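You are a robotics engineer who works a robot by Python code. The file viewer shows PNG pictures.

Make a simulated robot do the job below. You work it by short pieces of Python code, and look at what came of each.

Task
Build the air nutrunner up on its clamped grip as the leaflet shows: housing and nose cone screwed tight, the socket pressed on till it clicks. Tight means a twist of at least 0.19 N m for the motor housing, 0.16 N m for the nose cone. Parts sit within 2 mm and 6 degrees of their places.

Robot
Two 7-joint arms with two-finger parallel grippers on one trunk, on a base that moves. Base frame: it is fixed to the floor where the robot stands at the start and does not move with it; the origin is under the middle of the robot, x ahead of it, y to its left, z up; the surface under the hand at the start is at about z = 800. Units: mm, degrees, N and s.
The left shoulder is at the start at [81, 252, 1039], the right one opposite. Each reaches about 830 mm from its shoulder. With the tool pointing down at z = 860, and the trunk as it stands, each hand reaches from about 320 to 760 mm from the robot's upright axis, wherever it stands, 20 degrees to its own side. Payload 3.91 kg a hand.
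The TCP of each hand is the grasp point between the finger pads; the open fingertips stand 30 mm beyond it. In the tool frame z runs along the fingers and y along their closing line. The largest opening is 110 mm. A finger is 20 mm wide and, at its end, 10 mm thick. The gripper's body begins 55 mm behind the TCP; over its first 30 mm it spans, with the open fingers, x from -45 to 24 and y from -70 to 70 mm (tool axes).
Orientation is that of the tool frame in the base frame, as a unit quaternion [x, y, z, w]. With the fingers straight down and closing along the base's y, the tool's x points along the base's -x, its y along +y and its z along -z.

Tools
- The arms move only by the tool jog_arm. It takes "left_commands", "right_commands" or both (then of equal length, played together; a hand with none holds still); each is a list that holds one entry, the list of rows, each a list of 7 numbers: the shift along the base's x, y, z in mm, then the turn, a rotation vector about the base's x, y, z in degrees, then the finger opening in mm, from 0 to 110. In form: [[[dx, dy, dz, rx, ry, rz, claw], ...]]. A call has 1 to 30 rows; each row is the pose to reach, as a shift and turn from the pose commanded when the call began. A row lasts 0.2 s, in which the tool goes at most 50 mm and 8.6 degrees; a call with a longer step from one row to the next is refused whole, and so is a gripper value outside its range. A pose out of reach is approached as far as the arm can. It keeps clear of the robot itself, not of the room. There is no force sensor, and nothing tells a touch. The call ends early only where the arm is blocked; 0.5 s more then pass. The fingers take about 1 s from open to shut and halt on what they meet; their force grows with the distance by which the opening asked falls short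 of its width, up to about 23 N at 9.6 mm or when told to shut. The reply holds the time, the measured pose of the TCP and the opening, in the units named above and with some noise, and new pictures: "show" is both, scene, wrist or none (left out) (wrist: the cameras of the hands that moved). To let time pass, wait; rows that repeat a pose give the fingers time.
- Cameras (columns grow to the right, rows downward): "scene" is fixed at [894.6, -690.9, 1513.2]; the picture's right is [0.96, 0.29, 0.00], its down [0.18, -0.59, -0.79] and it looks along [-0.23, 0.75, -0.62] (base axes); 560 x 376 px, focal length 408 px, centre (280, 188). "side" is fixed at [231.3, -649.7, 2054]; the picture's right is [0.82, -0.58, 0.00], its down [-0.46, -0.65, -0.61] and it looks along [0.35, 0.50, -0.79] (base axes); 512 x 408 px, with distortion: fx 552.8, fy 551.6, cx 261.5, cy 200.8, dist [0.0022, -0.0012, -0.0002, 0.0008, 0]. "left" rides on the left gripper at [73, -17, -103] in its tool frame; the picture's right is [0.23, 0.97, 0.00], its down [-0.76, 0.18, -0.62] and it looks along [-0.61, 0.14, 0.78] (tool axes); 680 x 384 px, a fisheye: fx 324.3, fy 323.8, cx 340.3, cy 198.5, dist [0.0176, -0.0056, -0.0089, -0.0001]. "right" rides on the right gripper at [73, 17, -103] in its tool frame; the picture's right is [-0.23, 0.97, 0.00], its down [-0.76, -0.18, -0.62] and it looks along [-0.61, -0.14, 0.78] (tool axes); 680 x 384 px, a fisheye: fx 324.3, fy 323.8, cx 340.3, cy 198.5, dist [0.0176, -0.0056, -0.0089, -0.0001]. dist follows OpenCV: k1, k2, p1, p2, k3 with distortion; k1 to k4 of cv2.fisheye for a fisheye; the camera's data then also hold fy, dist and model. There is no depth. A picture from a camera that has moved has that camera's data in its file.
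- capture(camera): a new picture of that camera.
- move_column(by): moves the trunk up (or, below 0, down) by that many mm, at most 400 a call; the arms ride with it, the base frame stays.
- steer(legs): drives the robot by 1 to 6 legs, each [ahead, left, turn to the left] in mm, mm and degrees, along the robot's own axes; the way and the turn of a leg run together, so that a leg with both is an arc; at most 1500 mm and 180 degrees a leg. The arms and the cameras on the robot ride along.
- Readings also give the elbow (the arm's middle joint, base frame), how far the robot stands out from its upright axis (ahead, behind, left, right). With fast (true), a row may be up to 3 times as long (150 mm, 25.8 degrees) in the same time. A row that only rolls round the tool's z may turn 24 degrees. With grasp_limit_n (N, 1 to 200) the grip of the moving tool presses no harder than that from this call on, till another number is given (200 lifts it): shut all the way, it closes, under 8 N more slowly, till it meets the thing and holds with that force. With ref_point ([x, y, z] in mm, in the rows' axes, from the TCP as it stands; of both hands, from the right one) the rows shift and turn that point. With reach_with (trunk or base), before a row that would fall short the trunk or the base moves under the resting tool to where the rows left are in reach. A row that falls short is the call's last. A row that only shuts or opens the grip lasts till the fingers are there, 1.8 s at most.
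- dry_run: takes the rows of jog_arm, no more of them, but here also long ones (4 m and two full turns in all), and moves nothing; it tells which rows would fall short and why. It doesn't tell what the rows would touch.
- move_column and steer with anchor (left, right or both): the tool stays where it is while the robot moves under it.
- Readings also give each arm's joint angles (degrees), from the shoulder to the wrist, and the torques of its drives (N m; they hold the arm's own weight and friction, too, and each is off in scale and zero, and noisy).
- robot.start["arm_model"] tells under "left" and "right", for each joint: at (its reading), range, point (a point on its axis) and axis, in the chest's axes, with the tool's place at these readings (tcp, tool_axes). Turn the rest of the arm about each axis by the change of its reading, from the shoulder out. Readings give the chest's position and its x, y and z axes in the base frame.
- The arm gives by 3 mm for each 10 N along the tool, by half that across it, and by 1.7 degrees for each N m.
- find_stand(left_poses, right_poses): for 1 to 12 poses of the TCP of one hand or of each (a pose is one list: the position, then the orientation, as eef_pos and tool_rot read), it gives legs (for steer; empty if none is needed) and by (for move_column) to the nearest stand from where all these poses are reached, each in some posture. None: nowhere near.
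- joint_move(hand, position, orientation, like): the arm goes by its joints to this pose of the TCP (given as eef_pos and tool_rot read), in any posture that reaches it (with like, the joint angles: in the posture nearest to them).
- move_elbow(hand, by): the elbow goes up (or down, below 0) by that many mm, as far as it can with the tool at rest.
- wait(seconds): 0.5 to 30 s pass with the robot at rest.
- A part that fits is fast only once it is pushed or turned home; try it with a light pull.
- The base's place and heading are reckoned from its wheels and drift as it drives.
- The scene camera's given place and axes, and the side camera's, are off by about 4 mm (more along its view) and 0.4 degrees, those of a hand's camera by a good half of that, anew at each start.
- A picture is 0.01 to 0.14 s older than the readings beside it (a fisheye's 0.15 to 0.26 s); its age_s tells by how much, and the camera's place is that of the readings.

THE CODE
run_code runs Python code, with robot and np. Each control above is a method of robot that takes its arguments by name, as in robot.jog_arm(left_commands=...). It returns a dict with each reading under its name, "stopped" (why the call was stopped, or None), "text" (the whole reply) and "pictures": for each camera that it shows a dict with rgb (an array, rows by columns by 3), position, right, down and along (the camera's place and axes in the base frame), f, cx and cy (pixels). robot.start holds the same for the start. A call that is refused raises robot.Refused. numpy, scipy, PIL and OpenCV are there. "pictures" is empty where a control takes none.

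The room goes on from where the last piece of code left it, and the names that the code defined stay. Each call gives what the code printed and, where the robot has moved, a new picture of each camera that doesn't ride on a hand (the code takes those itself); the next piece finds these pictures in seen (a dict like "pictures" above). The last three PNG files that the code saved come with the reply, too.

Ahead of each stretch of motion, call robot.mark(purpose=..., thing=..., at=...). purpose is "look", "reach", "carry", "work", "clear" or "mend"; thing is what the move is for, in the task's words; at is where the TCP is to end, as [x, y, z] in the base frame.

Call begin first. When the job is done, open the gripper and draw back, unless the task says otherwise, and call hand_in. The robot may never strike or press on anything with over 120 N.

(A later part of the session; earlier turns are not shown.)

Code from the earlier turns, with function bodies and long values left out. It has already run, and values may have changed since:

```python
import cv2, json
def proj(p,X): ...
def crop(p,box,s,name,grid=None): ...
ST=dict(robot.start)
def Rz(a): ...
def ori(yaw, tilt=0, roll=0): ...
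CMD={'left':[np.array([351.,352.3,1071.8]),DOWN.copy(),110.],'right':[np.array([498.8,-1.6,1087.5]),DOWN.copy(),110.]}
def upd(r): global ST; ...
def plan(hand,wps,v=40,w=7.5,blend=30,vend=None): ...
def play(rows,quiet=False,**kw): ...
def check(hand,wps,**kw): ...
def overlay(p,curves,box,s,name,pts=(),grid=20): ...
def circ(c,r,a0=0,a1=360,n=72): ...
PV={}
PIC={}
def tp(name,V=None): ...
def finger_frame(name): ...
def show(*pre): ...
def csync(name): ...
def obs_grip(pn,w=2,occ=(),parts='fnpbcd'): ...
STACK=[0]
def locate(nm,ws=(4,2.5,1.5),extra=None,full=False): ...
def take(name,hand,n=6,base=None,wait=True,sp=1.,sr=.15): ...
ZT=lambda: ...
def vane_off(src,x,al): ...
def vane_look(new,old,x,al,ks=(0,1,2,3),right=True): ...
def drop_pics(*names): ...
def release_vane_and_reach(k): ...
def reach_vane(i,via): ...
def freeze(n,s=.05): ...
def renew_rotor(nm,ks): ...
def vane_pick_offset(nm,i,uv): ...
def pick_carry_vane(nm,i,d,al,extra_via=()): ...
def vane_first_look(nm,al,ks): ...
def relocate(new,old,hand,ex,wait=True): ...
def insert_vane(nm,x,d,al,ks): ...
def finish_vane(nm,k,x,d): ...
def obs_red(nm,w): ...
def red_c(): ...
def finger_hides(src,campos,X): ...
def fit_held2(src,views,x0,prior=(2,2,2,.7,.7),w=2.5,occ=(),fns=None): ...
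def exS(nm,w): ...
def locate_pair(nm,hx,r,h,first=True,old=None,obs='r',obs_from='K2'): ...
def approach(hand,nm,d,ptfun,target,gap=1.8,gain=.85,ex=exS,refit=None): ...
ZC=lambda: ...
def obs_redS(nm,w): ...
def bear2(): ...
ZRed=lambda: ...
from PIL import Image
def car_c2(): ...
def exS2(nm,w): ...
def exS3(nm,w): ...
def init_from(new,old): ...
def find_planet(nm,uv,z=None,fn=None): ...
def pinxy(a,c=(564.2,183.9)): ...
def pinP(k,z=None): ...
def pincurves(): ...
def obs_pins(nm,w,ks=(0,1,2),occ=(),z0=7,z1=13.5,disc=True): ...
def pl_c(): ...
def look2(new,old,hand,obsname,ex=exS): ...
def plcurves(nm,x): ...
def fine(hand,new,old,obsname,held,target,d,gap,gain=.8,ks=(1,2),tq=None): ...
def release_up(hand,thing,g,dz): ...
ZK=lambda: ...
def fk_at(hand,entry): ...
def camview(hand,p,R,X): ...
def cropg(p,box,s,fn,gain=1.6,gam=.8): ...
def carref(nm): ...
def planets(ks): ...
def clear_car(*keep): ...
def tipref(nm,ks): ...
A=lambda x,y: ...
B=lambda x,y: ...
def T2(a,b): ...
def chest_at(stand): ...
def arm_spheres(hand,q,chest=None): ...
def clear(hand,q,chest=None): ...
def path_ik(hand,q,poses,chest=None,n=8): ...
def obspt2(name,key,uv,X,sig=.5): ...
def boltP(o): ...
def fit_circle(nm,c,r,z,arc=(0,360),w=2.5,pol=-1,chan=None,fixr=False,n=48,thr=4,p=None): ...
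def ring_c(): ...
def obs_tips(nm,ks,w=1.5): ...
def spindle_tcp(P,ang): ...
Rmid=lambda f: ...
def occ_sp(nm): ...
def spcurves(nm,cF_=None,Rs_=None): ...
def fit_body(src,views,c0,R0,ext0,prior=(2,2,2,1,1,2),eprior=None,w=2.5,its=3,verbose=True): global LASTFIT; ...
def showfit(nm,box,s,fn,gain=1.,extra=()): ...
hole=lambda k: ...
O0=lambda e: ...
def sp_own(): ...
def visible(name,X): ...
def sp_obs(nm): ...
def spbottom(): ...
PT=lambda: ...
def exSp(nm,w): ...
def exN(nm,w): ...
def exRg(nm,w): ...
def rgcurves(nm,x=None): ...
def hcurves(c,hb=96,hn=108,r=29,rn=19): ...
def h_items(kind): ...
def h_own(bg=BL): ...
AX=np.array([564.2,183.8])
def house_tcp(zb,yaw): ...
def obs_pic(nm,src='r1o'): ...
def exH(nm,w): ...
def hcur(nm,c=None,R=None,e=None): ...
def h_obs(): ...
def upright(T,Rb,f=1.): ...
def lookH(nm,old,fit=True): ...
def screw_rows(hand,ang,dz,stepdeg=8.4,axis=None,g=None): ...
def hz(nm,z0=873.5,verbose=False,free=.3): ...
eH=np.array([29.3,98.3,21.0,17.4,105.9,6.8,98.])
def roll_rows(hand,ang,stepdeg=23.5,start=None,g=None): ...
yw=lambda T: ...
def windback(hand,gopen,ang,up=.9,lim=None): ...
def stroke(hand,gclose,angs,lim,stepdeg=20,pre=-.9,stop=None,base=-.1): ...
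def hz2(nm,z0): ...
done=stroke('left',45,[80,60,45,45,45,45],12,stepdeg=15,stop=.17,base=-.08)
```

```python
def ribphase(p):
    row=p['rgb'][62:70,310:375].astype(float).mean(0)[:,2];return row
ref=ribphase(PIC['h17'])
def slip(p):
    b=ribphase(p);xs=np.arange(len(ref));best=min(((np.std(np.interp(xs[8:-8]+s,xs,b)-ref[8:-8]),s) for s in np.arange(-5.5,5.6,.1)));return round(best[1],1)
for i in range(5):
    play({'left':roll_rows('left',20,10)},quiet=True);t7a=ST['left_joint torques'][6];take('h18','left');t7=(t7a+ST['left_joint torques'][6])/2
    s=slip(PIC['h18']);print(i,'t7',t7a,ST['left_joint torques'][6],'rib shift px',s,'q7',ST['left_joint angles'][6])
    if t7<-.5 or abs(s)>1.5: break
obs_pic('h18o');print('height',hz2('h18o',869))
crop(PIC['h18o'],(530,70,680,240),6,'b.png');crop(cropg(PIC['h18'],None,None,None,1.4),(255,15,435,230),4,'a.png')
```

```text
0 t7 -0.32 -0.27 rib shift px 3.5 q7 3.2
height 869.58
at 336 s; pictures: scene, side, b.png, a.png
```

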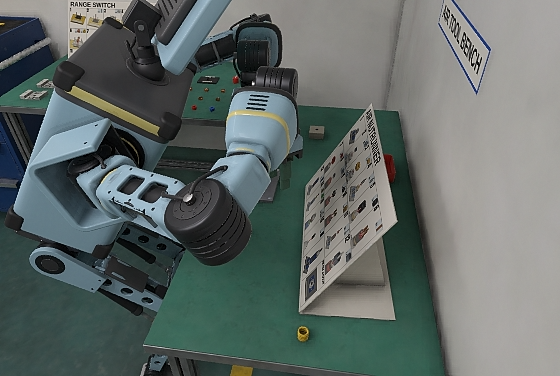

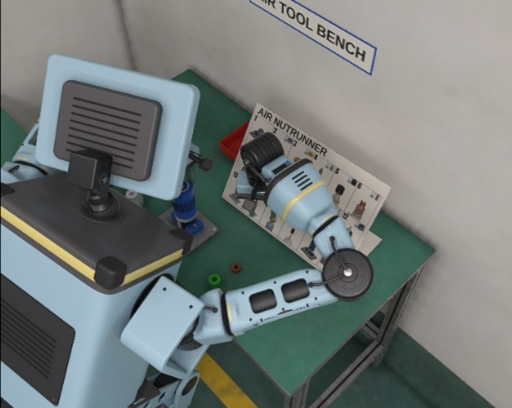

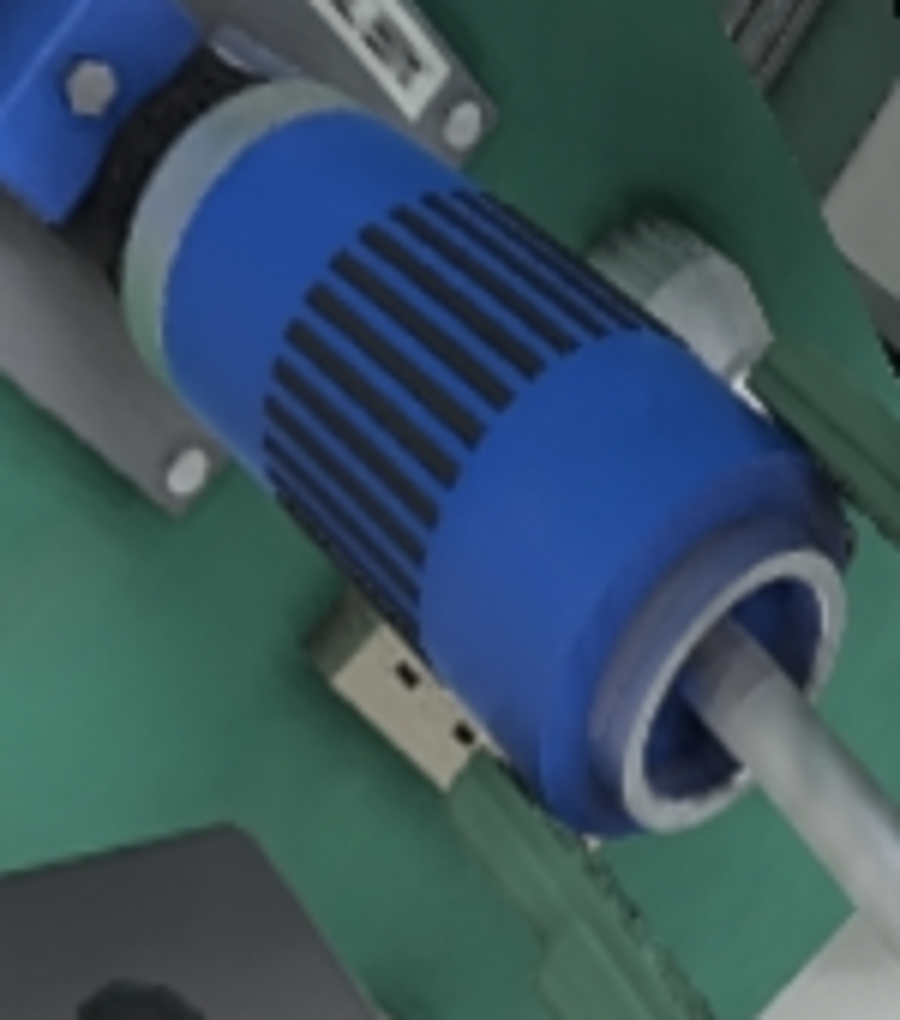

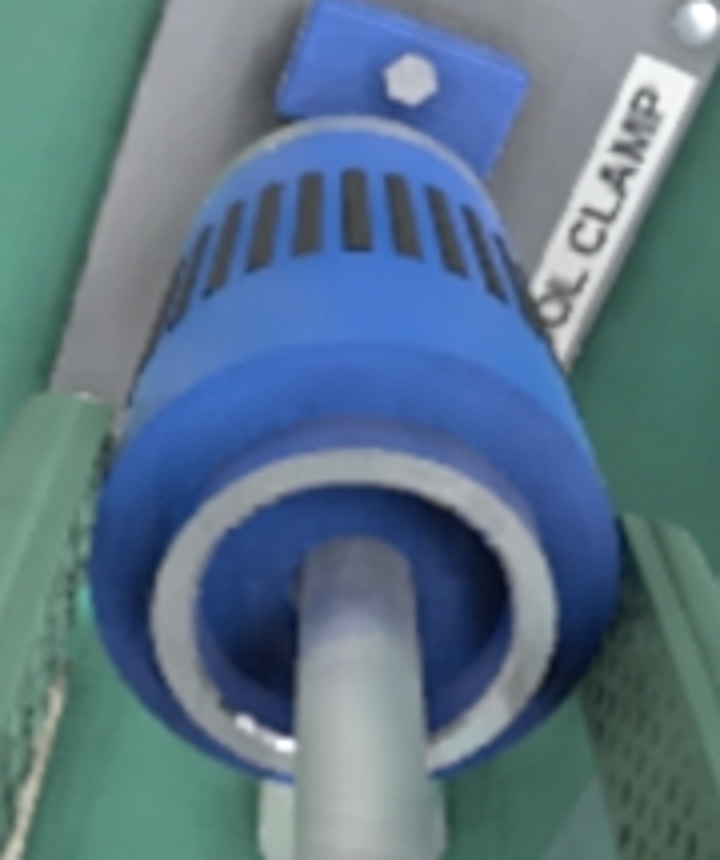

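```python
def ribangle(nm):
    q=tp(nm);a=np.radians(np.arange(-120,-10,.5));zz=np.linspace(900,922,12)
    X=np.stack([AX[0]+29.5*np.cos(a)[None]+0*zz[:,None],AX[1]+29.5*np.sin(a)[None]+0*zz[:,None],zz[:,None]+0*a[None]],-1)
    uv=proj(q,X).astype(np.float32);v=cv2.remap(PIC[nm]['rgb'],uv[...,0],uv[...,1],cv2.INTER_CUBIC)[...,2].astype(float).mean(0);v-=v.mean();v*=np.hanning(len(v))
    z=(v*np.exp(-24j*a)).sum();return round(-np.degrees(np.angle(z))/24,2),round(abs(z))
print([ribangle(n) for n in('h14o','h15o','h16o','h17o','h18o')])
c,R,g0=CMD['left']
play({'left':[(c,R,40)]},quiet=True,grasp_limit_n=200);print('grip',ST['left_opening'],ST['left_joint torques'][6])
for i in range(3):
    play({'left':roll_rows('left',12,6)},quiet=True);t7a=ST['left_joint torques'][6];upd(robot.wait(seconds=.5));obs_pic('h19o')
    print(i,'t7',t7a,ST['left_joint torques'][6],'ribs',ribangle('h19o'),'q7',ST['left_joint angles'][6],'opening',ST['left_opening'])
    if (t7a+ST['left_joint torques'][6])/2<-.45: break
crop(PIC['h19o'],(530,70,680,240),6,'b.png')
```

```text
[(np.float64(7.36), 162), (np.float64(-2.56), 159), (np.float64(2.05), 149), (np.float64(6.64), 153), (np.float64(7.37), 180)]
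grip 57.9 -0.4
0 t7 -0.61 -0.56 ribs (np.float64(-1.7), 189) q7 -8.0 opening 58.1
at 338 s; pictures: scene, side, b.png
```

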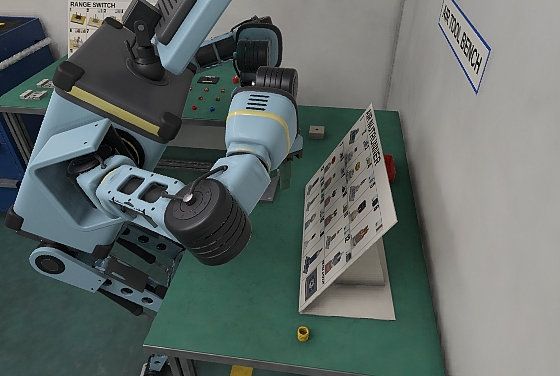

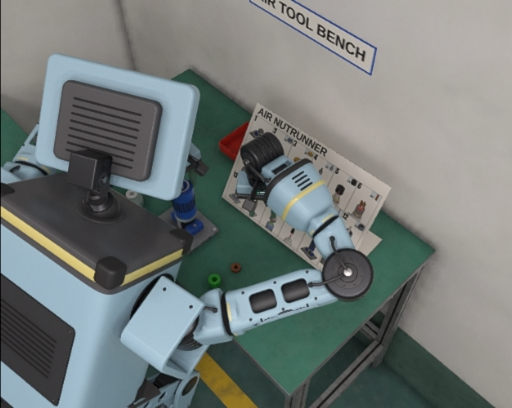

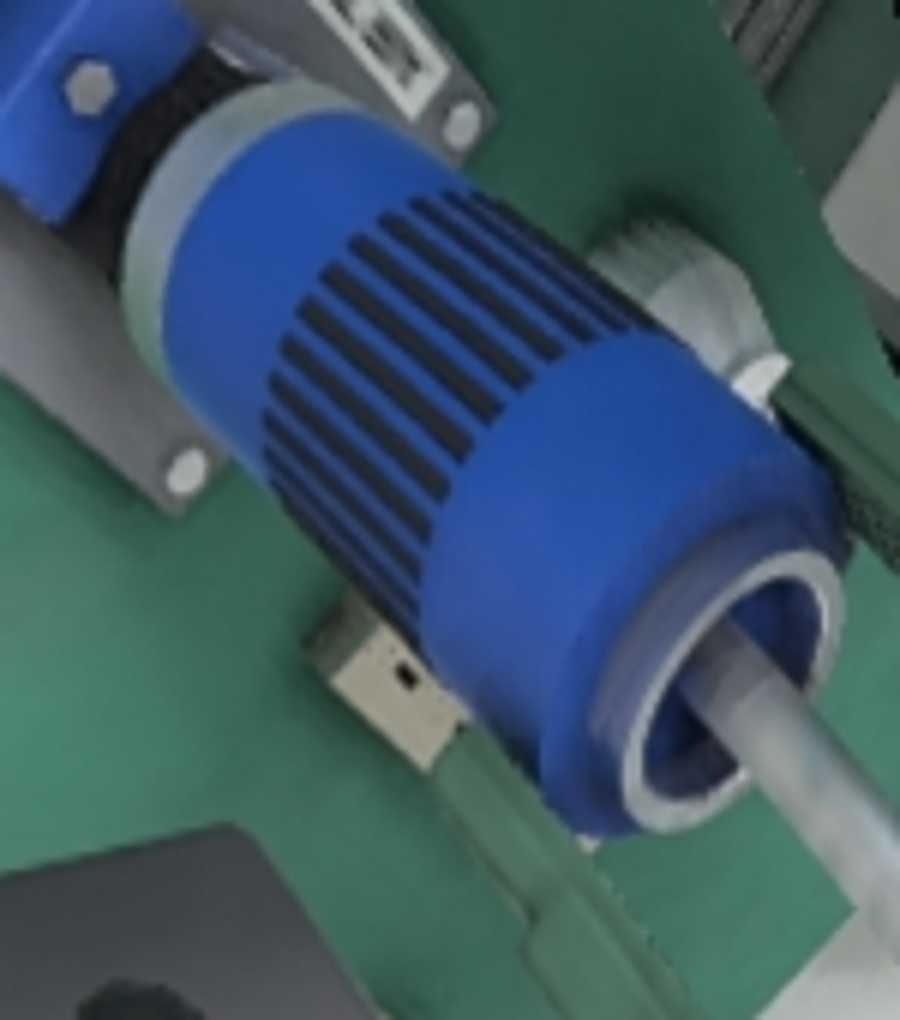

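```python
TOOL=np.array([[*AX,z] for z in np.arange(850,1031,5.)]);TR=np.where(TOOL[:,2]<975,30,7)
def clear2(hand,q):
    out=clear(hand,q);best=(999,'')
    for c,r,n in arm_spheres(hand,q):
        if n!='fing': best=min(best,(round((np.linalg.norm(TOOL-c,axis=1)-TR).min()-r),n))
    out['tool']=best;return out
GR=PV['green'];print(GR,PV['nose'],PV['socket'])
q0=np.array(ST['right_joint angles']);ql=np.array(ST['left_joint angles'])
q,e,m,w=path_ik('left',ql,[((560,60,1000),ori(90)),((*GR,840),ori(90))],n=4);print('left green',e,m,clear2('left',q))
for yaw,tl in [(50,-15),(50,-20),(30,-20),(10,-25),(60,-18)]:
    R=ori(yaw,tl);pg=np.r_[GR,ZT()+16]-R[:,2]*27
    q,e,m,w=path_ik('right',q0,[(pg-R[:,2]*60,R),(pg,R)],n=5);print('green',yaw,tl,e,m,q.round(0).tolist(),clear2('right',q))
    pp=np.r_[AX,1036+16]-R[:,2]*27
    q,e,m,w=path_ik('right',q,[(pg+[0,0,100],R),(pp,R),(pp-[0,0,70],R)],n=5);print('   place',e,m,q.round(0).tolist())
SPR=np.array([807.9,-244.6])
for yaw,tl in [(-77,0),(-90,0),(-60,0),(-77,-10),(10,0),(-20,0),(-110,0)]:
    R=ori(yaw,tl);pg=np.r_[SPR,ZT()+12]-R[:,2]*27
    q,e,m,w=path_ik('right',q0,[((740,-200,1000),ori(yaw*.6)),(pg-R[:,2]*60,R),(pg,R)],n=5);print('spring',yaw,tl,e,m,q.round(0).tolist(),w['leaf'])
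crop(PIC['h3'],(440,20,600,260),4,'a.png');crop(PIC['s1'],(170,210,220,260),14,'b.png')
```

```text
[530.3 -10.4] [477.2 334.5] [449.3 438. ]
left green 0.0 7 {'leaf': (164, 'body'), 'wall': (381, 'fore'), 'table': (-12, 'fing'), 'tool': (-39, 'fore')}
green 50 -15 0.0 5 [126.0, 37.0, -96.0, 139.0, -78.0, 90.0, -108.0] {'leaf': (131, 'fore'), 'wall': (286, 'fore'), 'table': (-9, 'fing'), 'tool': (69, 'wrist')}
   place 0.0 5 [142.0, 6.0, -85.0, 94.0, -58.0, 103.0, -118.0]
green 50 -20 0.0 8 [125.0, 36.0, -96.0, 136.0, -74.0, 92.0, -110.0] {'leaf': (125, 'fore'), 'wall': (283, 'fore'), 'table': (-9, 'fing'), 'tool': (55, 'wrist')}
   place 0.0 2 [141.0, 4.0, -85.0, 89.0, -55.0, 106.0, -119.0]
green 30 -20 0.0 8 [125.0, 41.0, -96.0, 136.0, -73.0, 87.0, -95.0] {'leaf': (138, 'fore'), 'wall': (294, 'fore'), 'table': (-9, 'fing'), 'tool': (66, 'body')}
   place 0.0 8 [141.0, 8.0, -86.0, 92.0, -52.0, 101.0, -102.0]
green 10 -25 0.0 9 [124.0, 47.0, -97.0, 135.0, -69.0, 82.0, -84.0] {'leaf': (138, 'fore'), 'wall': (309, 'fore'), 'table': (-9, 'fing'), 'tool': (80, 'body')}
   place 0.0 9 [140.0, 13.0, -86.0, 93.0, -48.0, 95.0, -85.0]
green 60 -18 0.0 7 [126.0, 34.0, -96.0, 137.0, -76.0, 93.0, -116.0] {'leaf': (122, 'fore'), 'wall': (281, 'fore'), 'table': (-9, 'fing'), 'tool': (54, 'wrist')}
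   place 0.0 1 [142.0, 4.0, -85.0, 91.0, -57.0, 107.0, -128.0]
spring -77 0 0.0 6 [130.0, 80.0, -100.0, 106.0, -90.0, 87.0, -57.0] (17, 'fing')
spring -90 0 0.0 6 [131.0, 80.0, -100.0, 106.0, -90.0, 87.0, -44.0] (6, 'cam')
spring -60 0 0.0 6 [129.0, 80.0, -99.0, 106.0, -90.0, 87.0, -74.0] (5, 'body')
spring -77 -10 0.0 6 [130.0, 83.0, -99.0, 102.0, -81.0, 82.0, -64.0] (18, 'fing')
spring 10 0 0.0 5 [126.0, 80.0, -95.0, 106.0, -90.0, 88.0, -144.0] (-2, 'body')
spring -20 0 0.0 5 [127.0, 80.0, -96.0, 106.0, -90.0, 87.0, -114.0] (-1, 'body')
spring -110 0 0.0 6 [132.0, 80.0, -102.0, 106.0, -89.0, 86.0, -24.0] (-14, 'cam')
at 338 s; pictures: a.png, b.png
```

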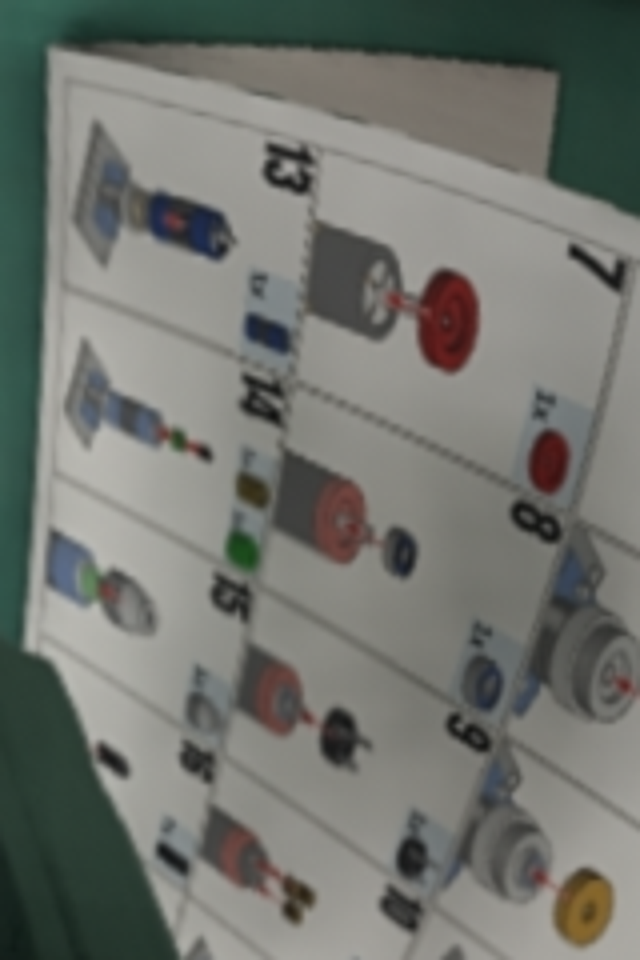

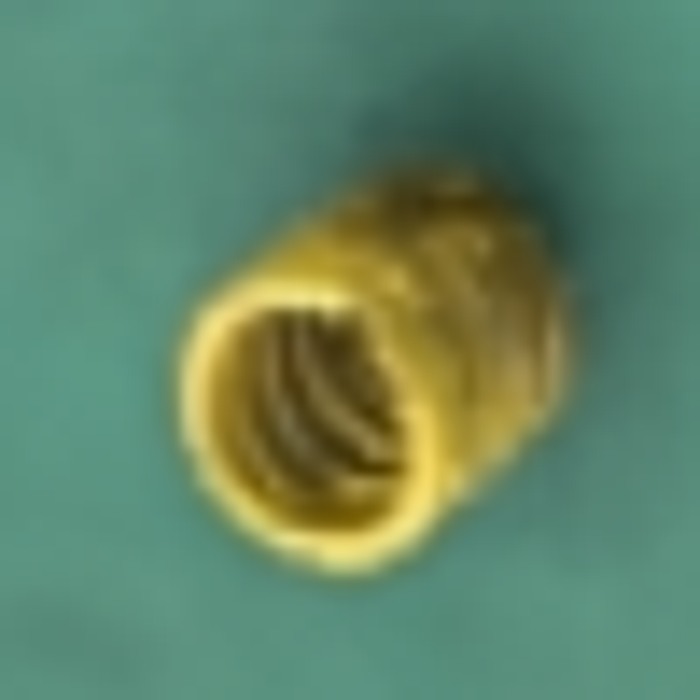

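```python
init_from('h18','h14');locate('h18',ws=(4,2.5,1.5),extra=lambda nm,w:(PIC[nm].__setitem__('occ',[(AX,31,868,973)]),exS(nm,w)))
t,T=finger_frame('h18');CMD['left'][0]=t;CMD['left'][1]=T@Rz(12);print(t,yw(T))
csync('r1o');STACK[0]=95
c,Rc,g0=CMD['left'];RN=ori(165);hovN=np.r_[PV['nose'],915.]
RGr=ori(25,-20);pgG=np.r_[GR,ZT()+17]-RGr[:,2]*27
CMD['left'][2]=76.
Lw=[(c+[0,0,88],ori(yw(Rc)+12),78,32),(hovN+[10,-15,110],ori(150),80),(hovN,RN,80)]
Lr=plan('left',Lw,w=8.3,blend=14);check('left',Lw,w=8.3,blend=14);CMD['left'][2]=g0
Rw=[(pgG-RGr[:,2]*110+[15,0,0],ori(30,-16),46),(pgG-RGr[:,2]*55,RGr,48)]
check('right',Rw);Rr=plan('right',Rw)
print([x[0].round(0).tolist() for x in Lr]);print(len(Rr))
robot.mark(purpose='clear',thing='motor housing',at=(c+[0,0,88]).round(1).tolist())
play({'left':[(c,Rc,64),(c,Rc,76)]+Lr[:4]},quiet=True)
robot.mark(purpose='reach',thing='clutch piece (green)',at=pgG.round(1).tolist())
play({'left':Lr[4:],'right':Rr})
take('g1','right');take('g1l','left',wait=False);init_from('g1','r1o');init_from('g1l','h18')
crop(PIC['g1'],(0,0,680,384),2,'a.png',grid=20);crop(cropg(PIC['g1l'],None,None,None,1.3),(0,0,680,384),2,'b.png',grid=20)
```

```text
[564.7 182.1 985.6] 105.66317267947595
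12 rows; every row is in reach
7 rows; every row is in reach
[[565.0, 182.0, 1009.0], [565.0, 182.0, 1041.0], [562.0, 186.0, 1070.0], [549.0, 209.0, 1064.0], [535.0, 235.0, 1055.0], [521.0, 260.0, 1046.0], [506.0, 285.0, 1037.0], [492.0, 311.0, 1028.0], [485.0, 323.0, 998.0], [481.0, 328.0, 959.0], [479.0, 333.0, 929.0], [477.0, 335.0, 915.0]]
7
left t 342.5 pos [477.7 336.8 914.1] meas-cmd [0.48, 2.29, -0.9] drot [-0.47, -0.05, -0.51] open 80.1 q [136.0, 52.0, -90.0, 138.0, -77.0, 91.0, 50.0]
right t 342.5 pos [556.4  -1.4 896.5] meas-cmd [0.68, -2.84, 2.04] drot [-0.31, 0.11, 0.04] open 48.4 q [131.0, 42.0, -91.0, 132.0, -63.0, 91.0, -94.0]
at 343 s; pictures: scene, side, a.png, b.png
```

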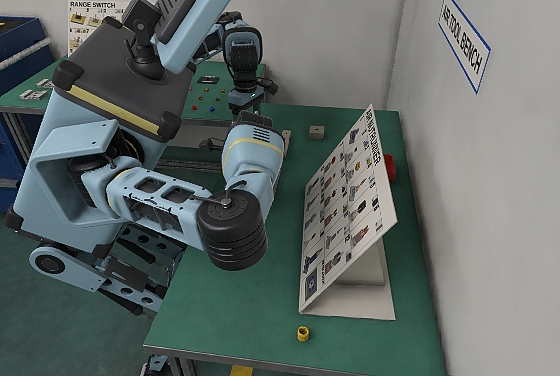

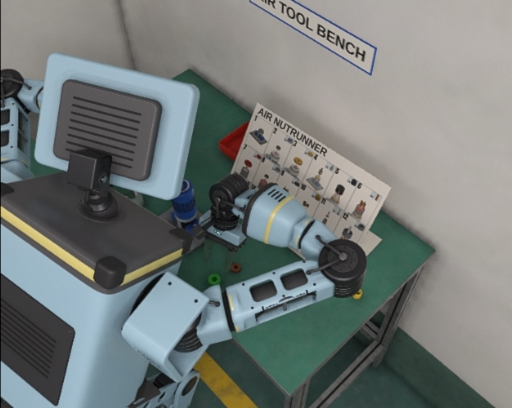

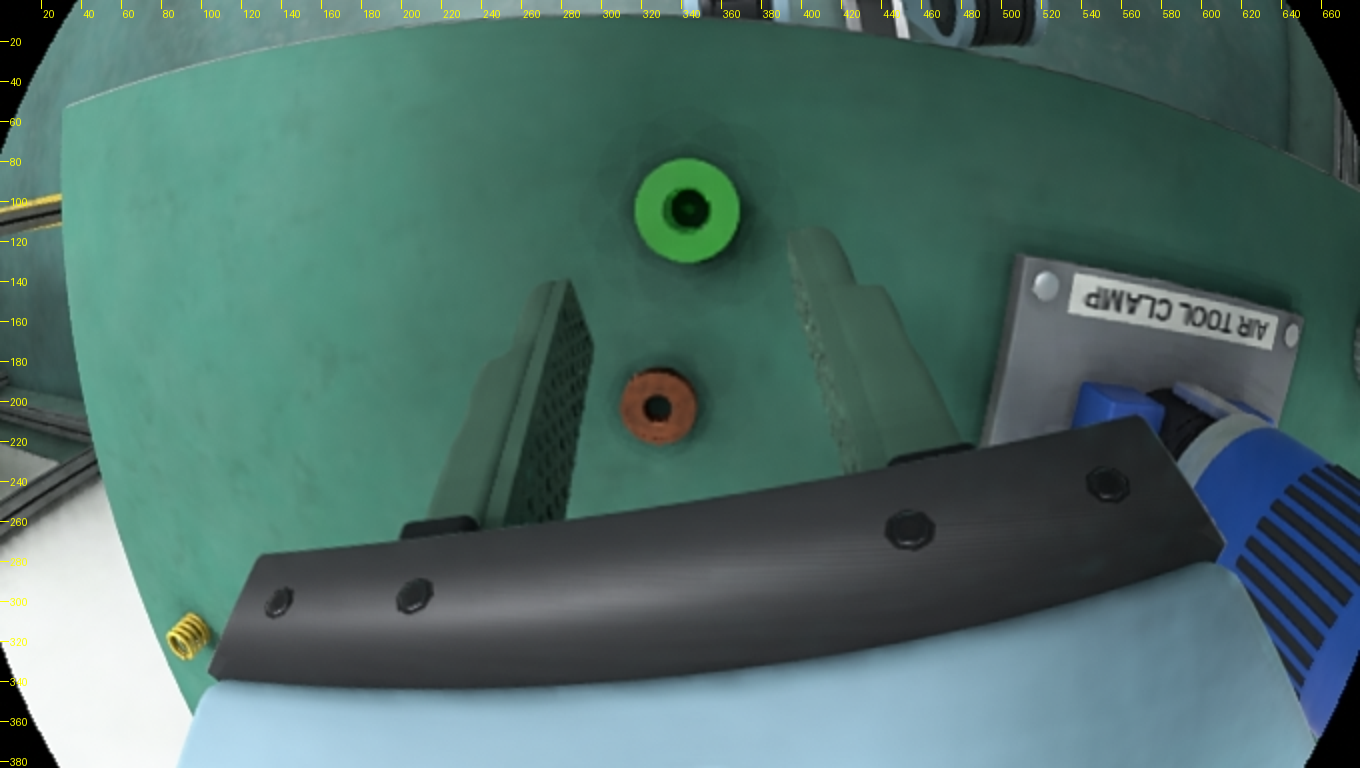

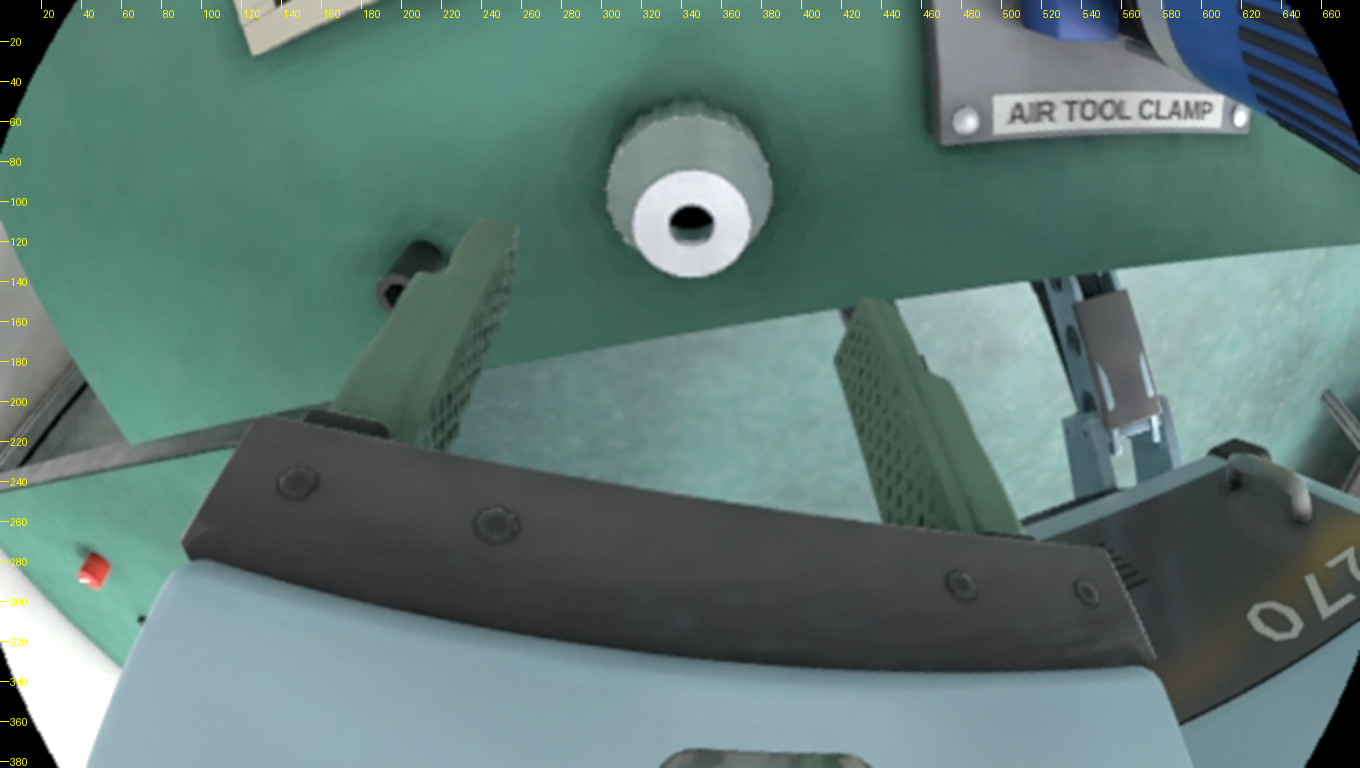

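```python
def exT(nm,w): PIC[nm]['occ']=[(AX,31,868,975),(AX,7,975,1032)];obs_grip(nm,min(w,2),parts='c')
ON={'brown'}
locate('g1',ws=(5,3,2,1.5),extra=exT);locate('g1l',ws=(5,3,2,1.5),extra=exT);show('d_g1')
zgr=PV['zt'][0]+PV['h_green'][0]
gf=fit_circle('g1',GR,15.5,zgr,pol=0,chan=(0,-1,0));gh=fit_circle('g1',gf[0],6.7,zgr,pol=0,chan=(0,1,0),n=24);print(gf,gh,zgr,GR)
zn=PV['zt'][0]+PV['h_nose'][0]
nf=fit_circle('g1l',PV['nose'],16.5,zn);nh=fit_circle('g1l',nf[0],6.3,zn,pol=1,n=24);print(nf,nh,zn,PV['nose'])
def ncur(c,z0,r=26.5,h1=22,h2=42.5,h=47.5): return [circ(np.r_[c[:2],z0],r),circ(np.r_[c[:2],z0+h1],r),circ(np.r_[c[:2],z0+h2],16.5),circ(np.r_[c[:2],z0+h],16.5)]
overlay(cropg(tp('g1l'),None,None,None,1.2),ncur(nf[0],ZT()),(290,35,400,150),9,'a.png')
overlay(tp('n10ao'),ncur(nf[0],ZT()),(600,85,680,170),12,'b.png')
overlay(tp('s3'),ncur(nf[0],ZT()),(445,0,520,70),12,'c.png')
```

```text
d_g1 [-0.32, -0.23, -1.01, -0.05, -0.05, 0.09] +- [0.25, 0.12, 0.2, 0.07, 0.14, 0.03]
d_g1l [0.26, 1.21, 0.16, 0.1, -0.12, -0.03] +- [0.26, 0.19, 0.31, 0.07, 0.12, 0.06]
(array([530.7, -10.7,  15.3]), 48, 0.12) (array([530.8, -10.9,   7.1]), 21, 0.4) 819.8526665418162 [530.3 -10.4]
(array([477.5, 334.9,  16.4]), 48, 0.13) (array([477.5, 334.9,   6.7]), 24, 0.14) 847.8006281056657 [477.2 334.5]
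at 343 s; pictures: a.png, b.png, c.png
```

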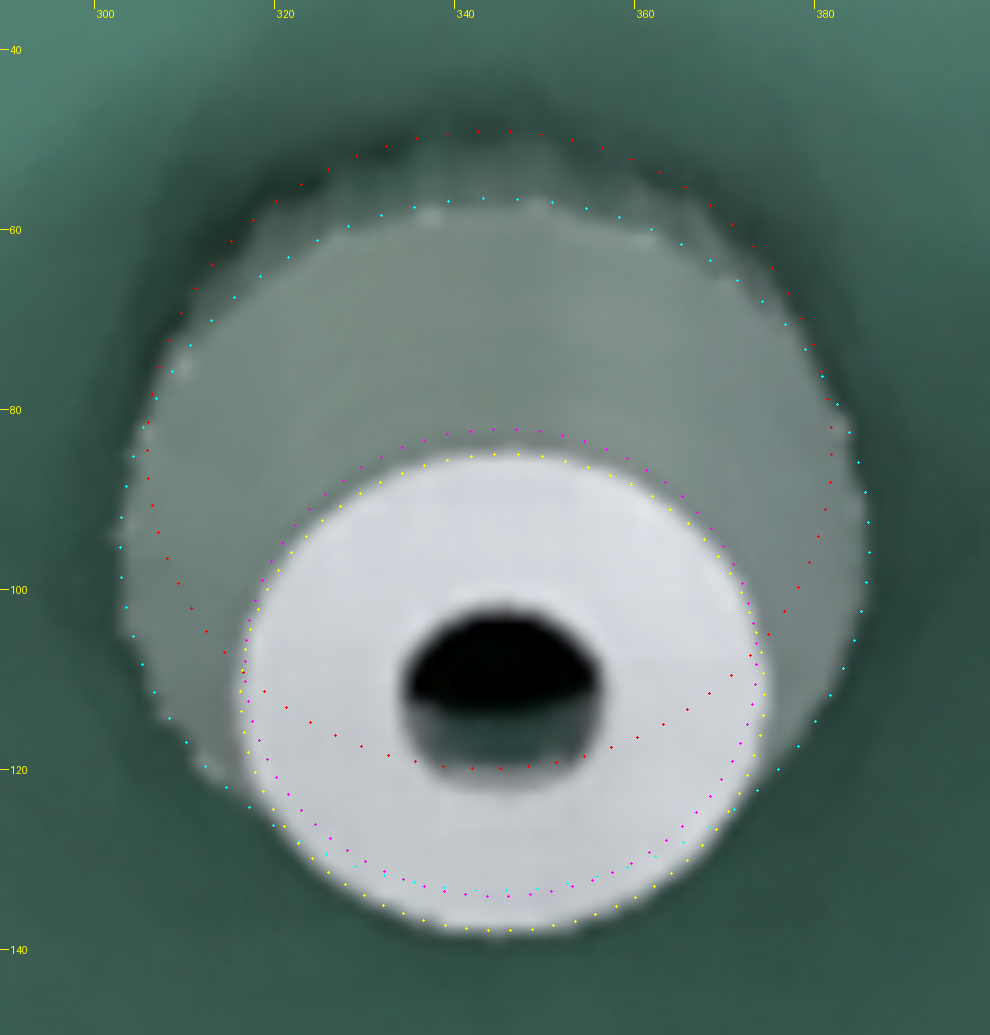

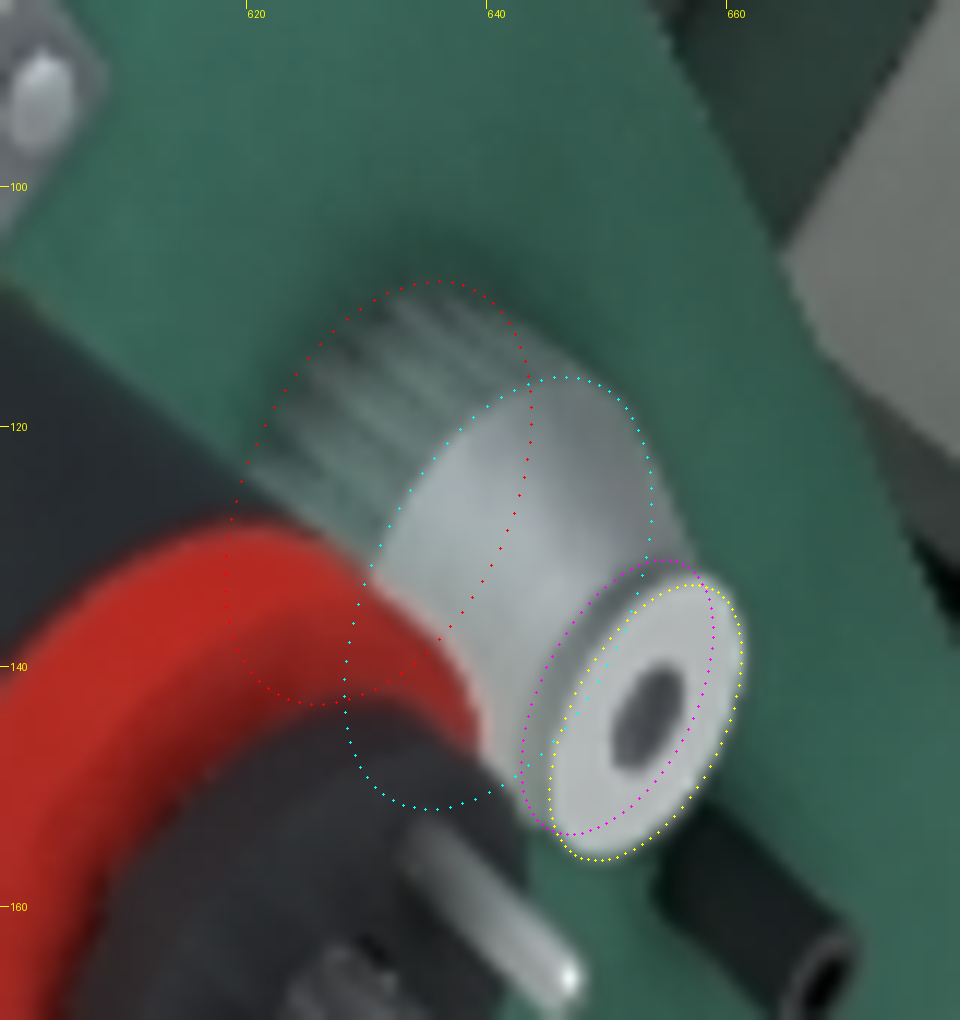

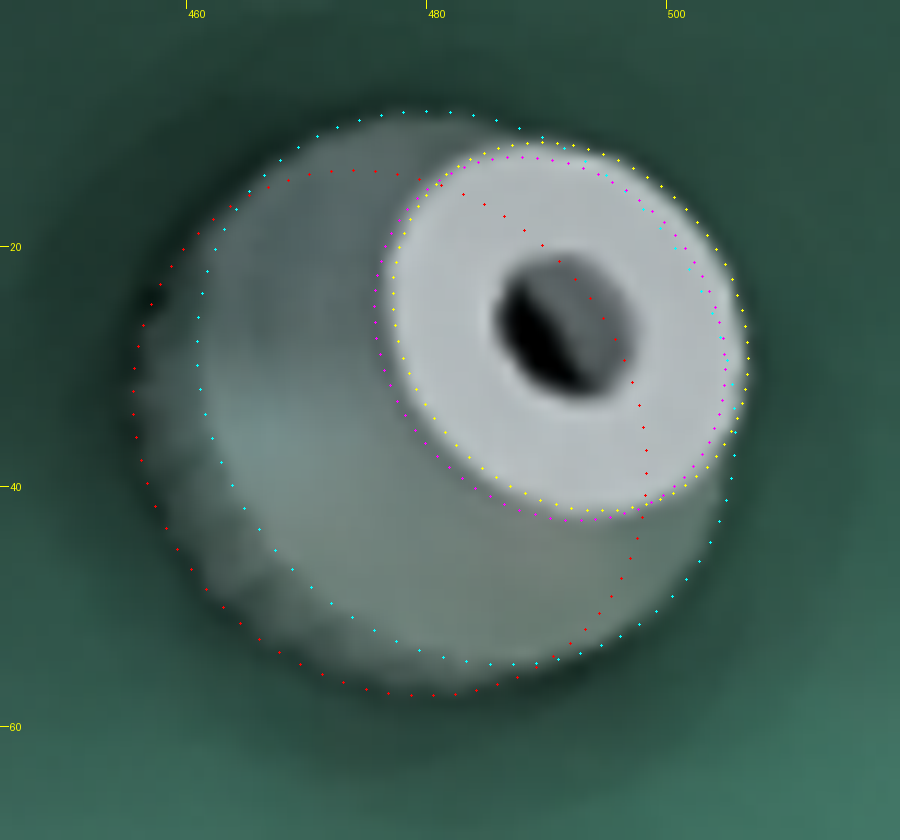

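```python
Image.fromarray(PIC['g1']['rgb']).resize((1360,768),Image.BICUBIC).save('a.png')
Image.fromarray(PIC['g1l']['rgb']).resize((1360,768),Image.BICUBIC).save('b.png')
print(finger_frame('g1'),finger_frame('g1l'),PIC['g1']['fk'],PIC['g1l']['fk'],GR,ZT(), PIC['g1']['cmd'],PIC['g1l']['cmd'])
c=robot.capture(camera='scene');print(c.keys())
Image.fromarray(c['pictures']['scene']['rgb']).resize((1120,752),Image.BICUBIC).save('c.png')
```

```text
(array([555.1,   0.1, 895.8]), array([[-0.9, -0.4, -0.3],
       [-0.4,  0.9, -0.1],
       [ 0.3, -0. , -0.9]])) (array([477.1, 336.8, 917.1]), array([[ 1. , -0.3,  0. ],
       [-0.3, -1. , -0. ],
       [ 0. ,  0. , -1. ]])) (array([556.5,  -1.6, 895.1]), array([[-0.9, -0.4, -0.3],
       [-0.4,  0.9, -0.2],
       [ 0.3, -0. , -0.9]])) (array([477.4, 335.4, 913.9]), array([[ 1. , -0.3,  0. ],
       [-0.3, -1. , -0. ],
       [ 0. ,  0. , -1. ]])) [530.3 -10.4] 800.4099918216211 (array([555.7,   1.4, 894.5]), array([[-0.9, -0.4, -0.3],
       [-0.4,  0.9, -0.1],
       [ 0.3, -0. , -0.9]])) (array([477.2, 334.5, 915. ]), array([[ 1. , -0.3,  0. ],
       [-0.3, -1. , -0. ],
       [ 0. ,  0. , -1. ]]))
dict_keys(['stopped', 'text', 'taken', 'pictures'])
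at 343 s; pictures: a.png, b.png, c.png
```

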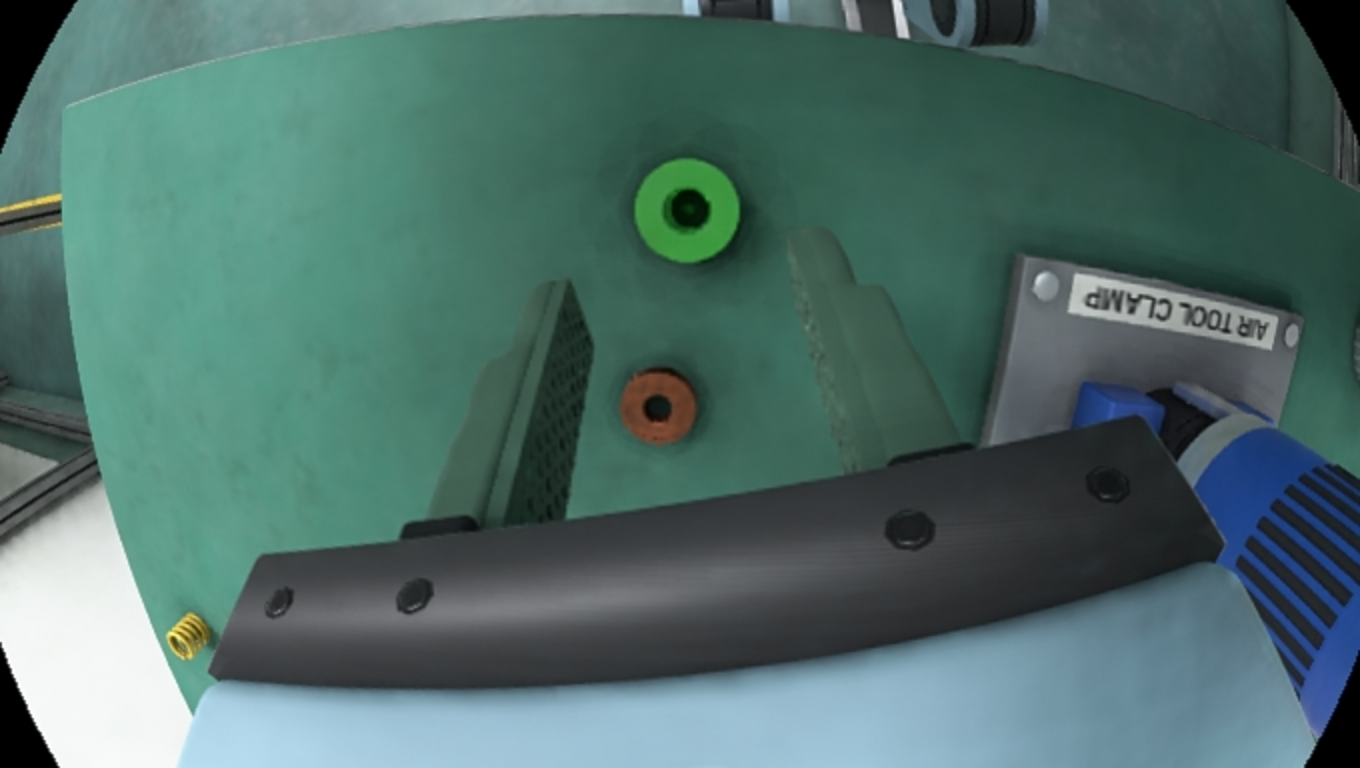

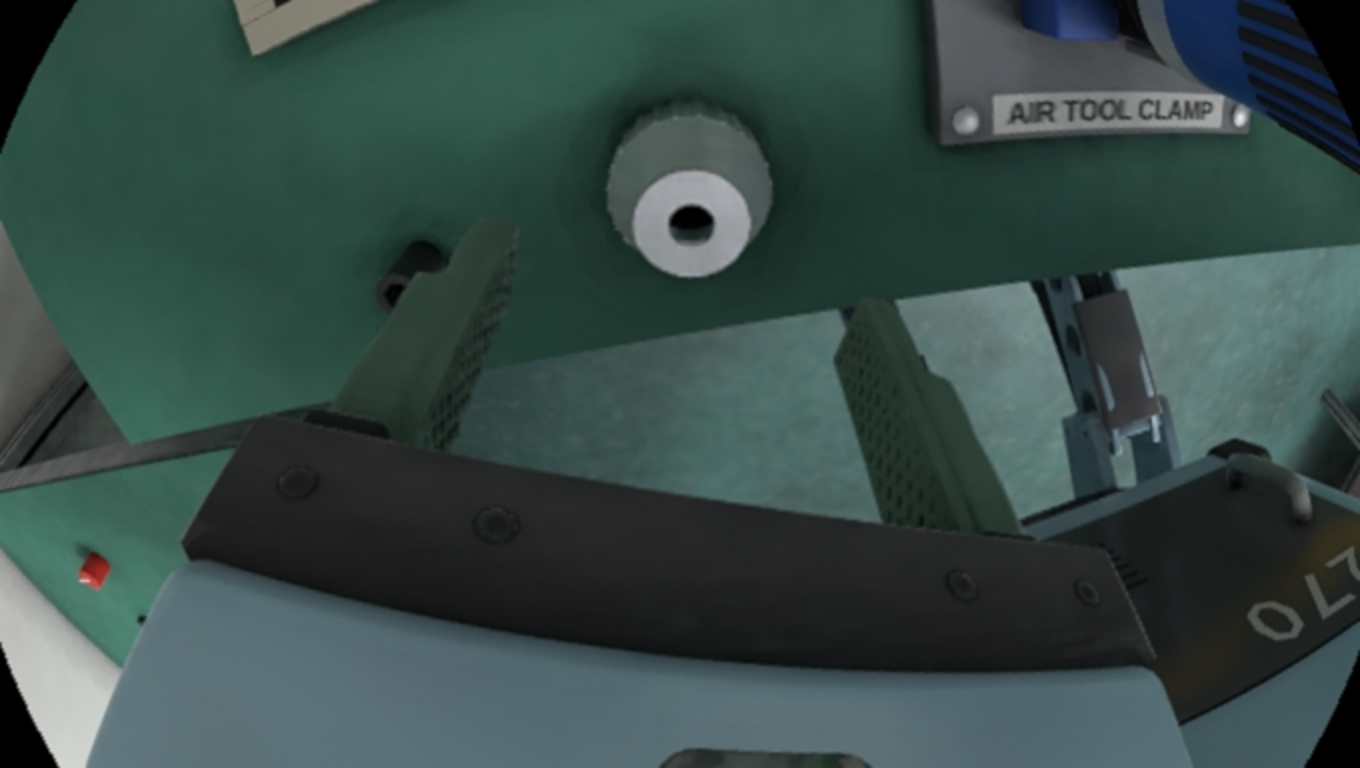

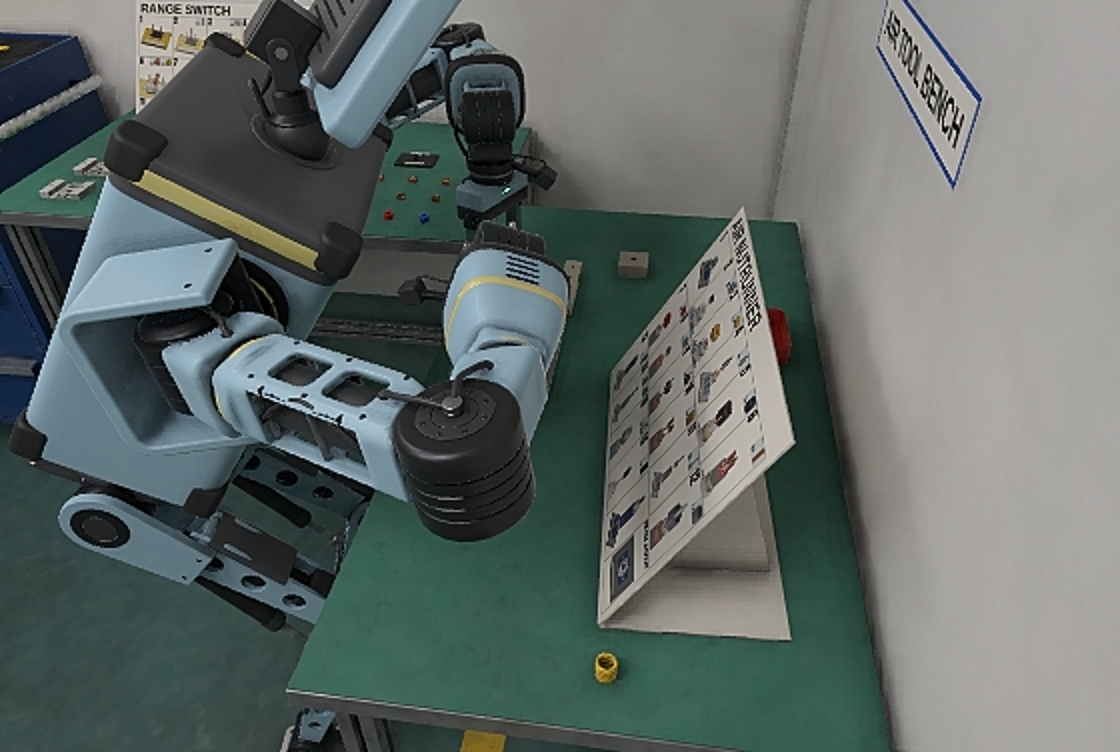

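```python
csync('g1');csync('g1l')
GRc=gf[0][:2];NC=nf[0][:2]
pgG=np.r_[GRc,ZT()+17]-RGr[:,2]*27
pgN=np.r_[NC,ZT()+6.5+31.6]
print(pgG,pgN,CMD)
robot.mark(purpose='reach',thing='green clutch piece (right hand) and nose cone (left hand)',at=pgG.round(1).tolist())
rr_=plan('right',[(pgG,RGr,44)],v=30);rl_=plan('left',[(pgN,RN,70)],v=30)
print(len(rr_),len(rl_))
play({'right':rr_,'left':rl_})
relocate('g2','g1','right',None);relocate('g2l','g1l','left',None,wait=False)
print(finger_frame('g2'),finger_frame('g2l'))
overlay(tp('g2'),[circ(np.r_[GRc,819.9],15.3),circ(np.r_[GRc,819.9],6.8)],(220,40,460,220),5,'a.png')
overlay(tp('g2l'),ncur(NC,ZT()),(200,20,500,260),4,'b.png')
```

```text
[539.1  -6.8 842.8] [477.5 334.9 838.5] {'left': [array([477.1, 336.8, 917.1]), array([[ 1. , -0.3,  0. ],
       [-0.3, -1. , -0. ],
       [ 0. ,  0. , -1. ]]), 80.0], 'right': [array([555.1,   0.1, 895.8]), array([[-0.9, -0.4, -0.3],
       [-0.4,  0.9, -0.1],
       [ 0.3, -0. , -0.9]]), 48.0]}
3 4
right t 344.5 pos [542.5  -6.6 842. ] meas-cmd [3.41, 0.24, -0.78] drot [-0.43, 0.68, 0.04] open 44.3 q [126.0, 42.0, -97.0, 136.0, -72.0, 86.0, -93.0]
left t 344.5 pos [478.1 333.3 835.6] meas-cmd [0.6, -1.57, -2.91] drot [-0.45, 0.06, 0.07] open 69.9 q [127.0, 52.0, -98.0, 139.0, -92.0, 85.0, 52.0]
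(array([541.2,  -5.2, 841.6]), array([[-0.8, -0.4, -0.3],
       [-0.4,  0.9, -0.1],
       [ 0.3,  0. , -0.9]])) (array([479.4, 335.3, 837.7]), array([[ 1. , -0.3,  0. ],
       [-0.3, -1. , -0. ],
       [ 0. ,  0. , -1. ]]))
at 345 s; pictures: scene, side, a.png, b.png
```

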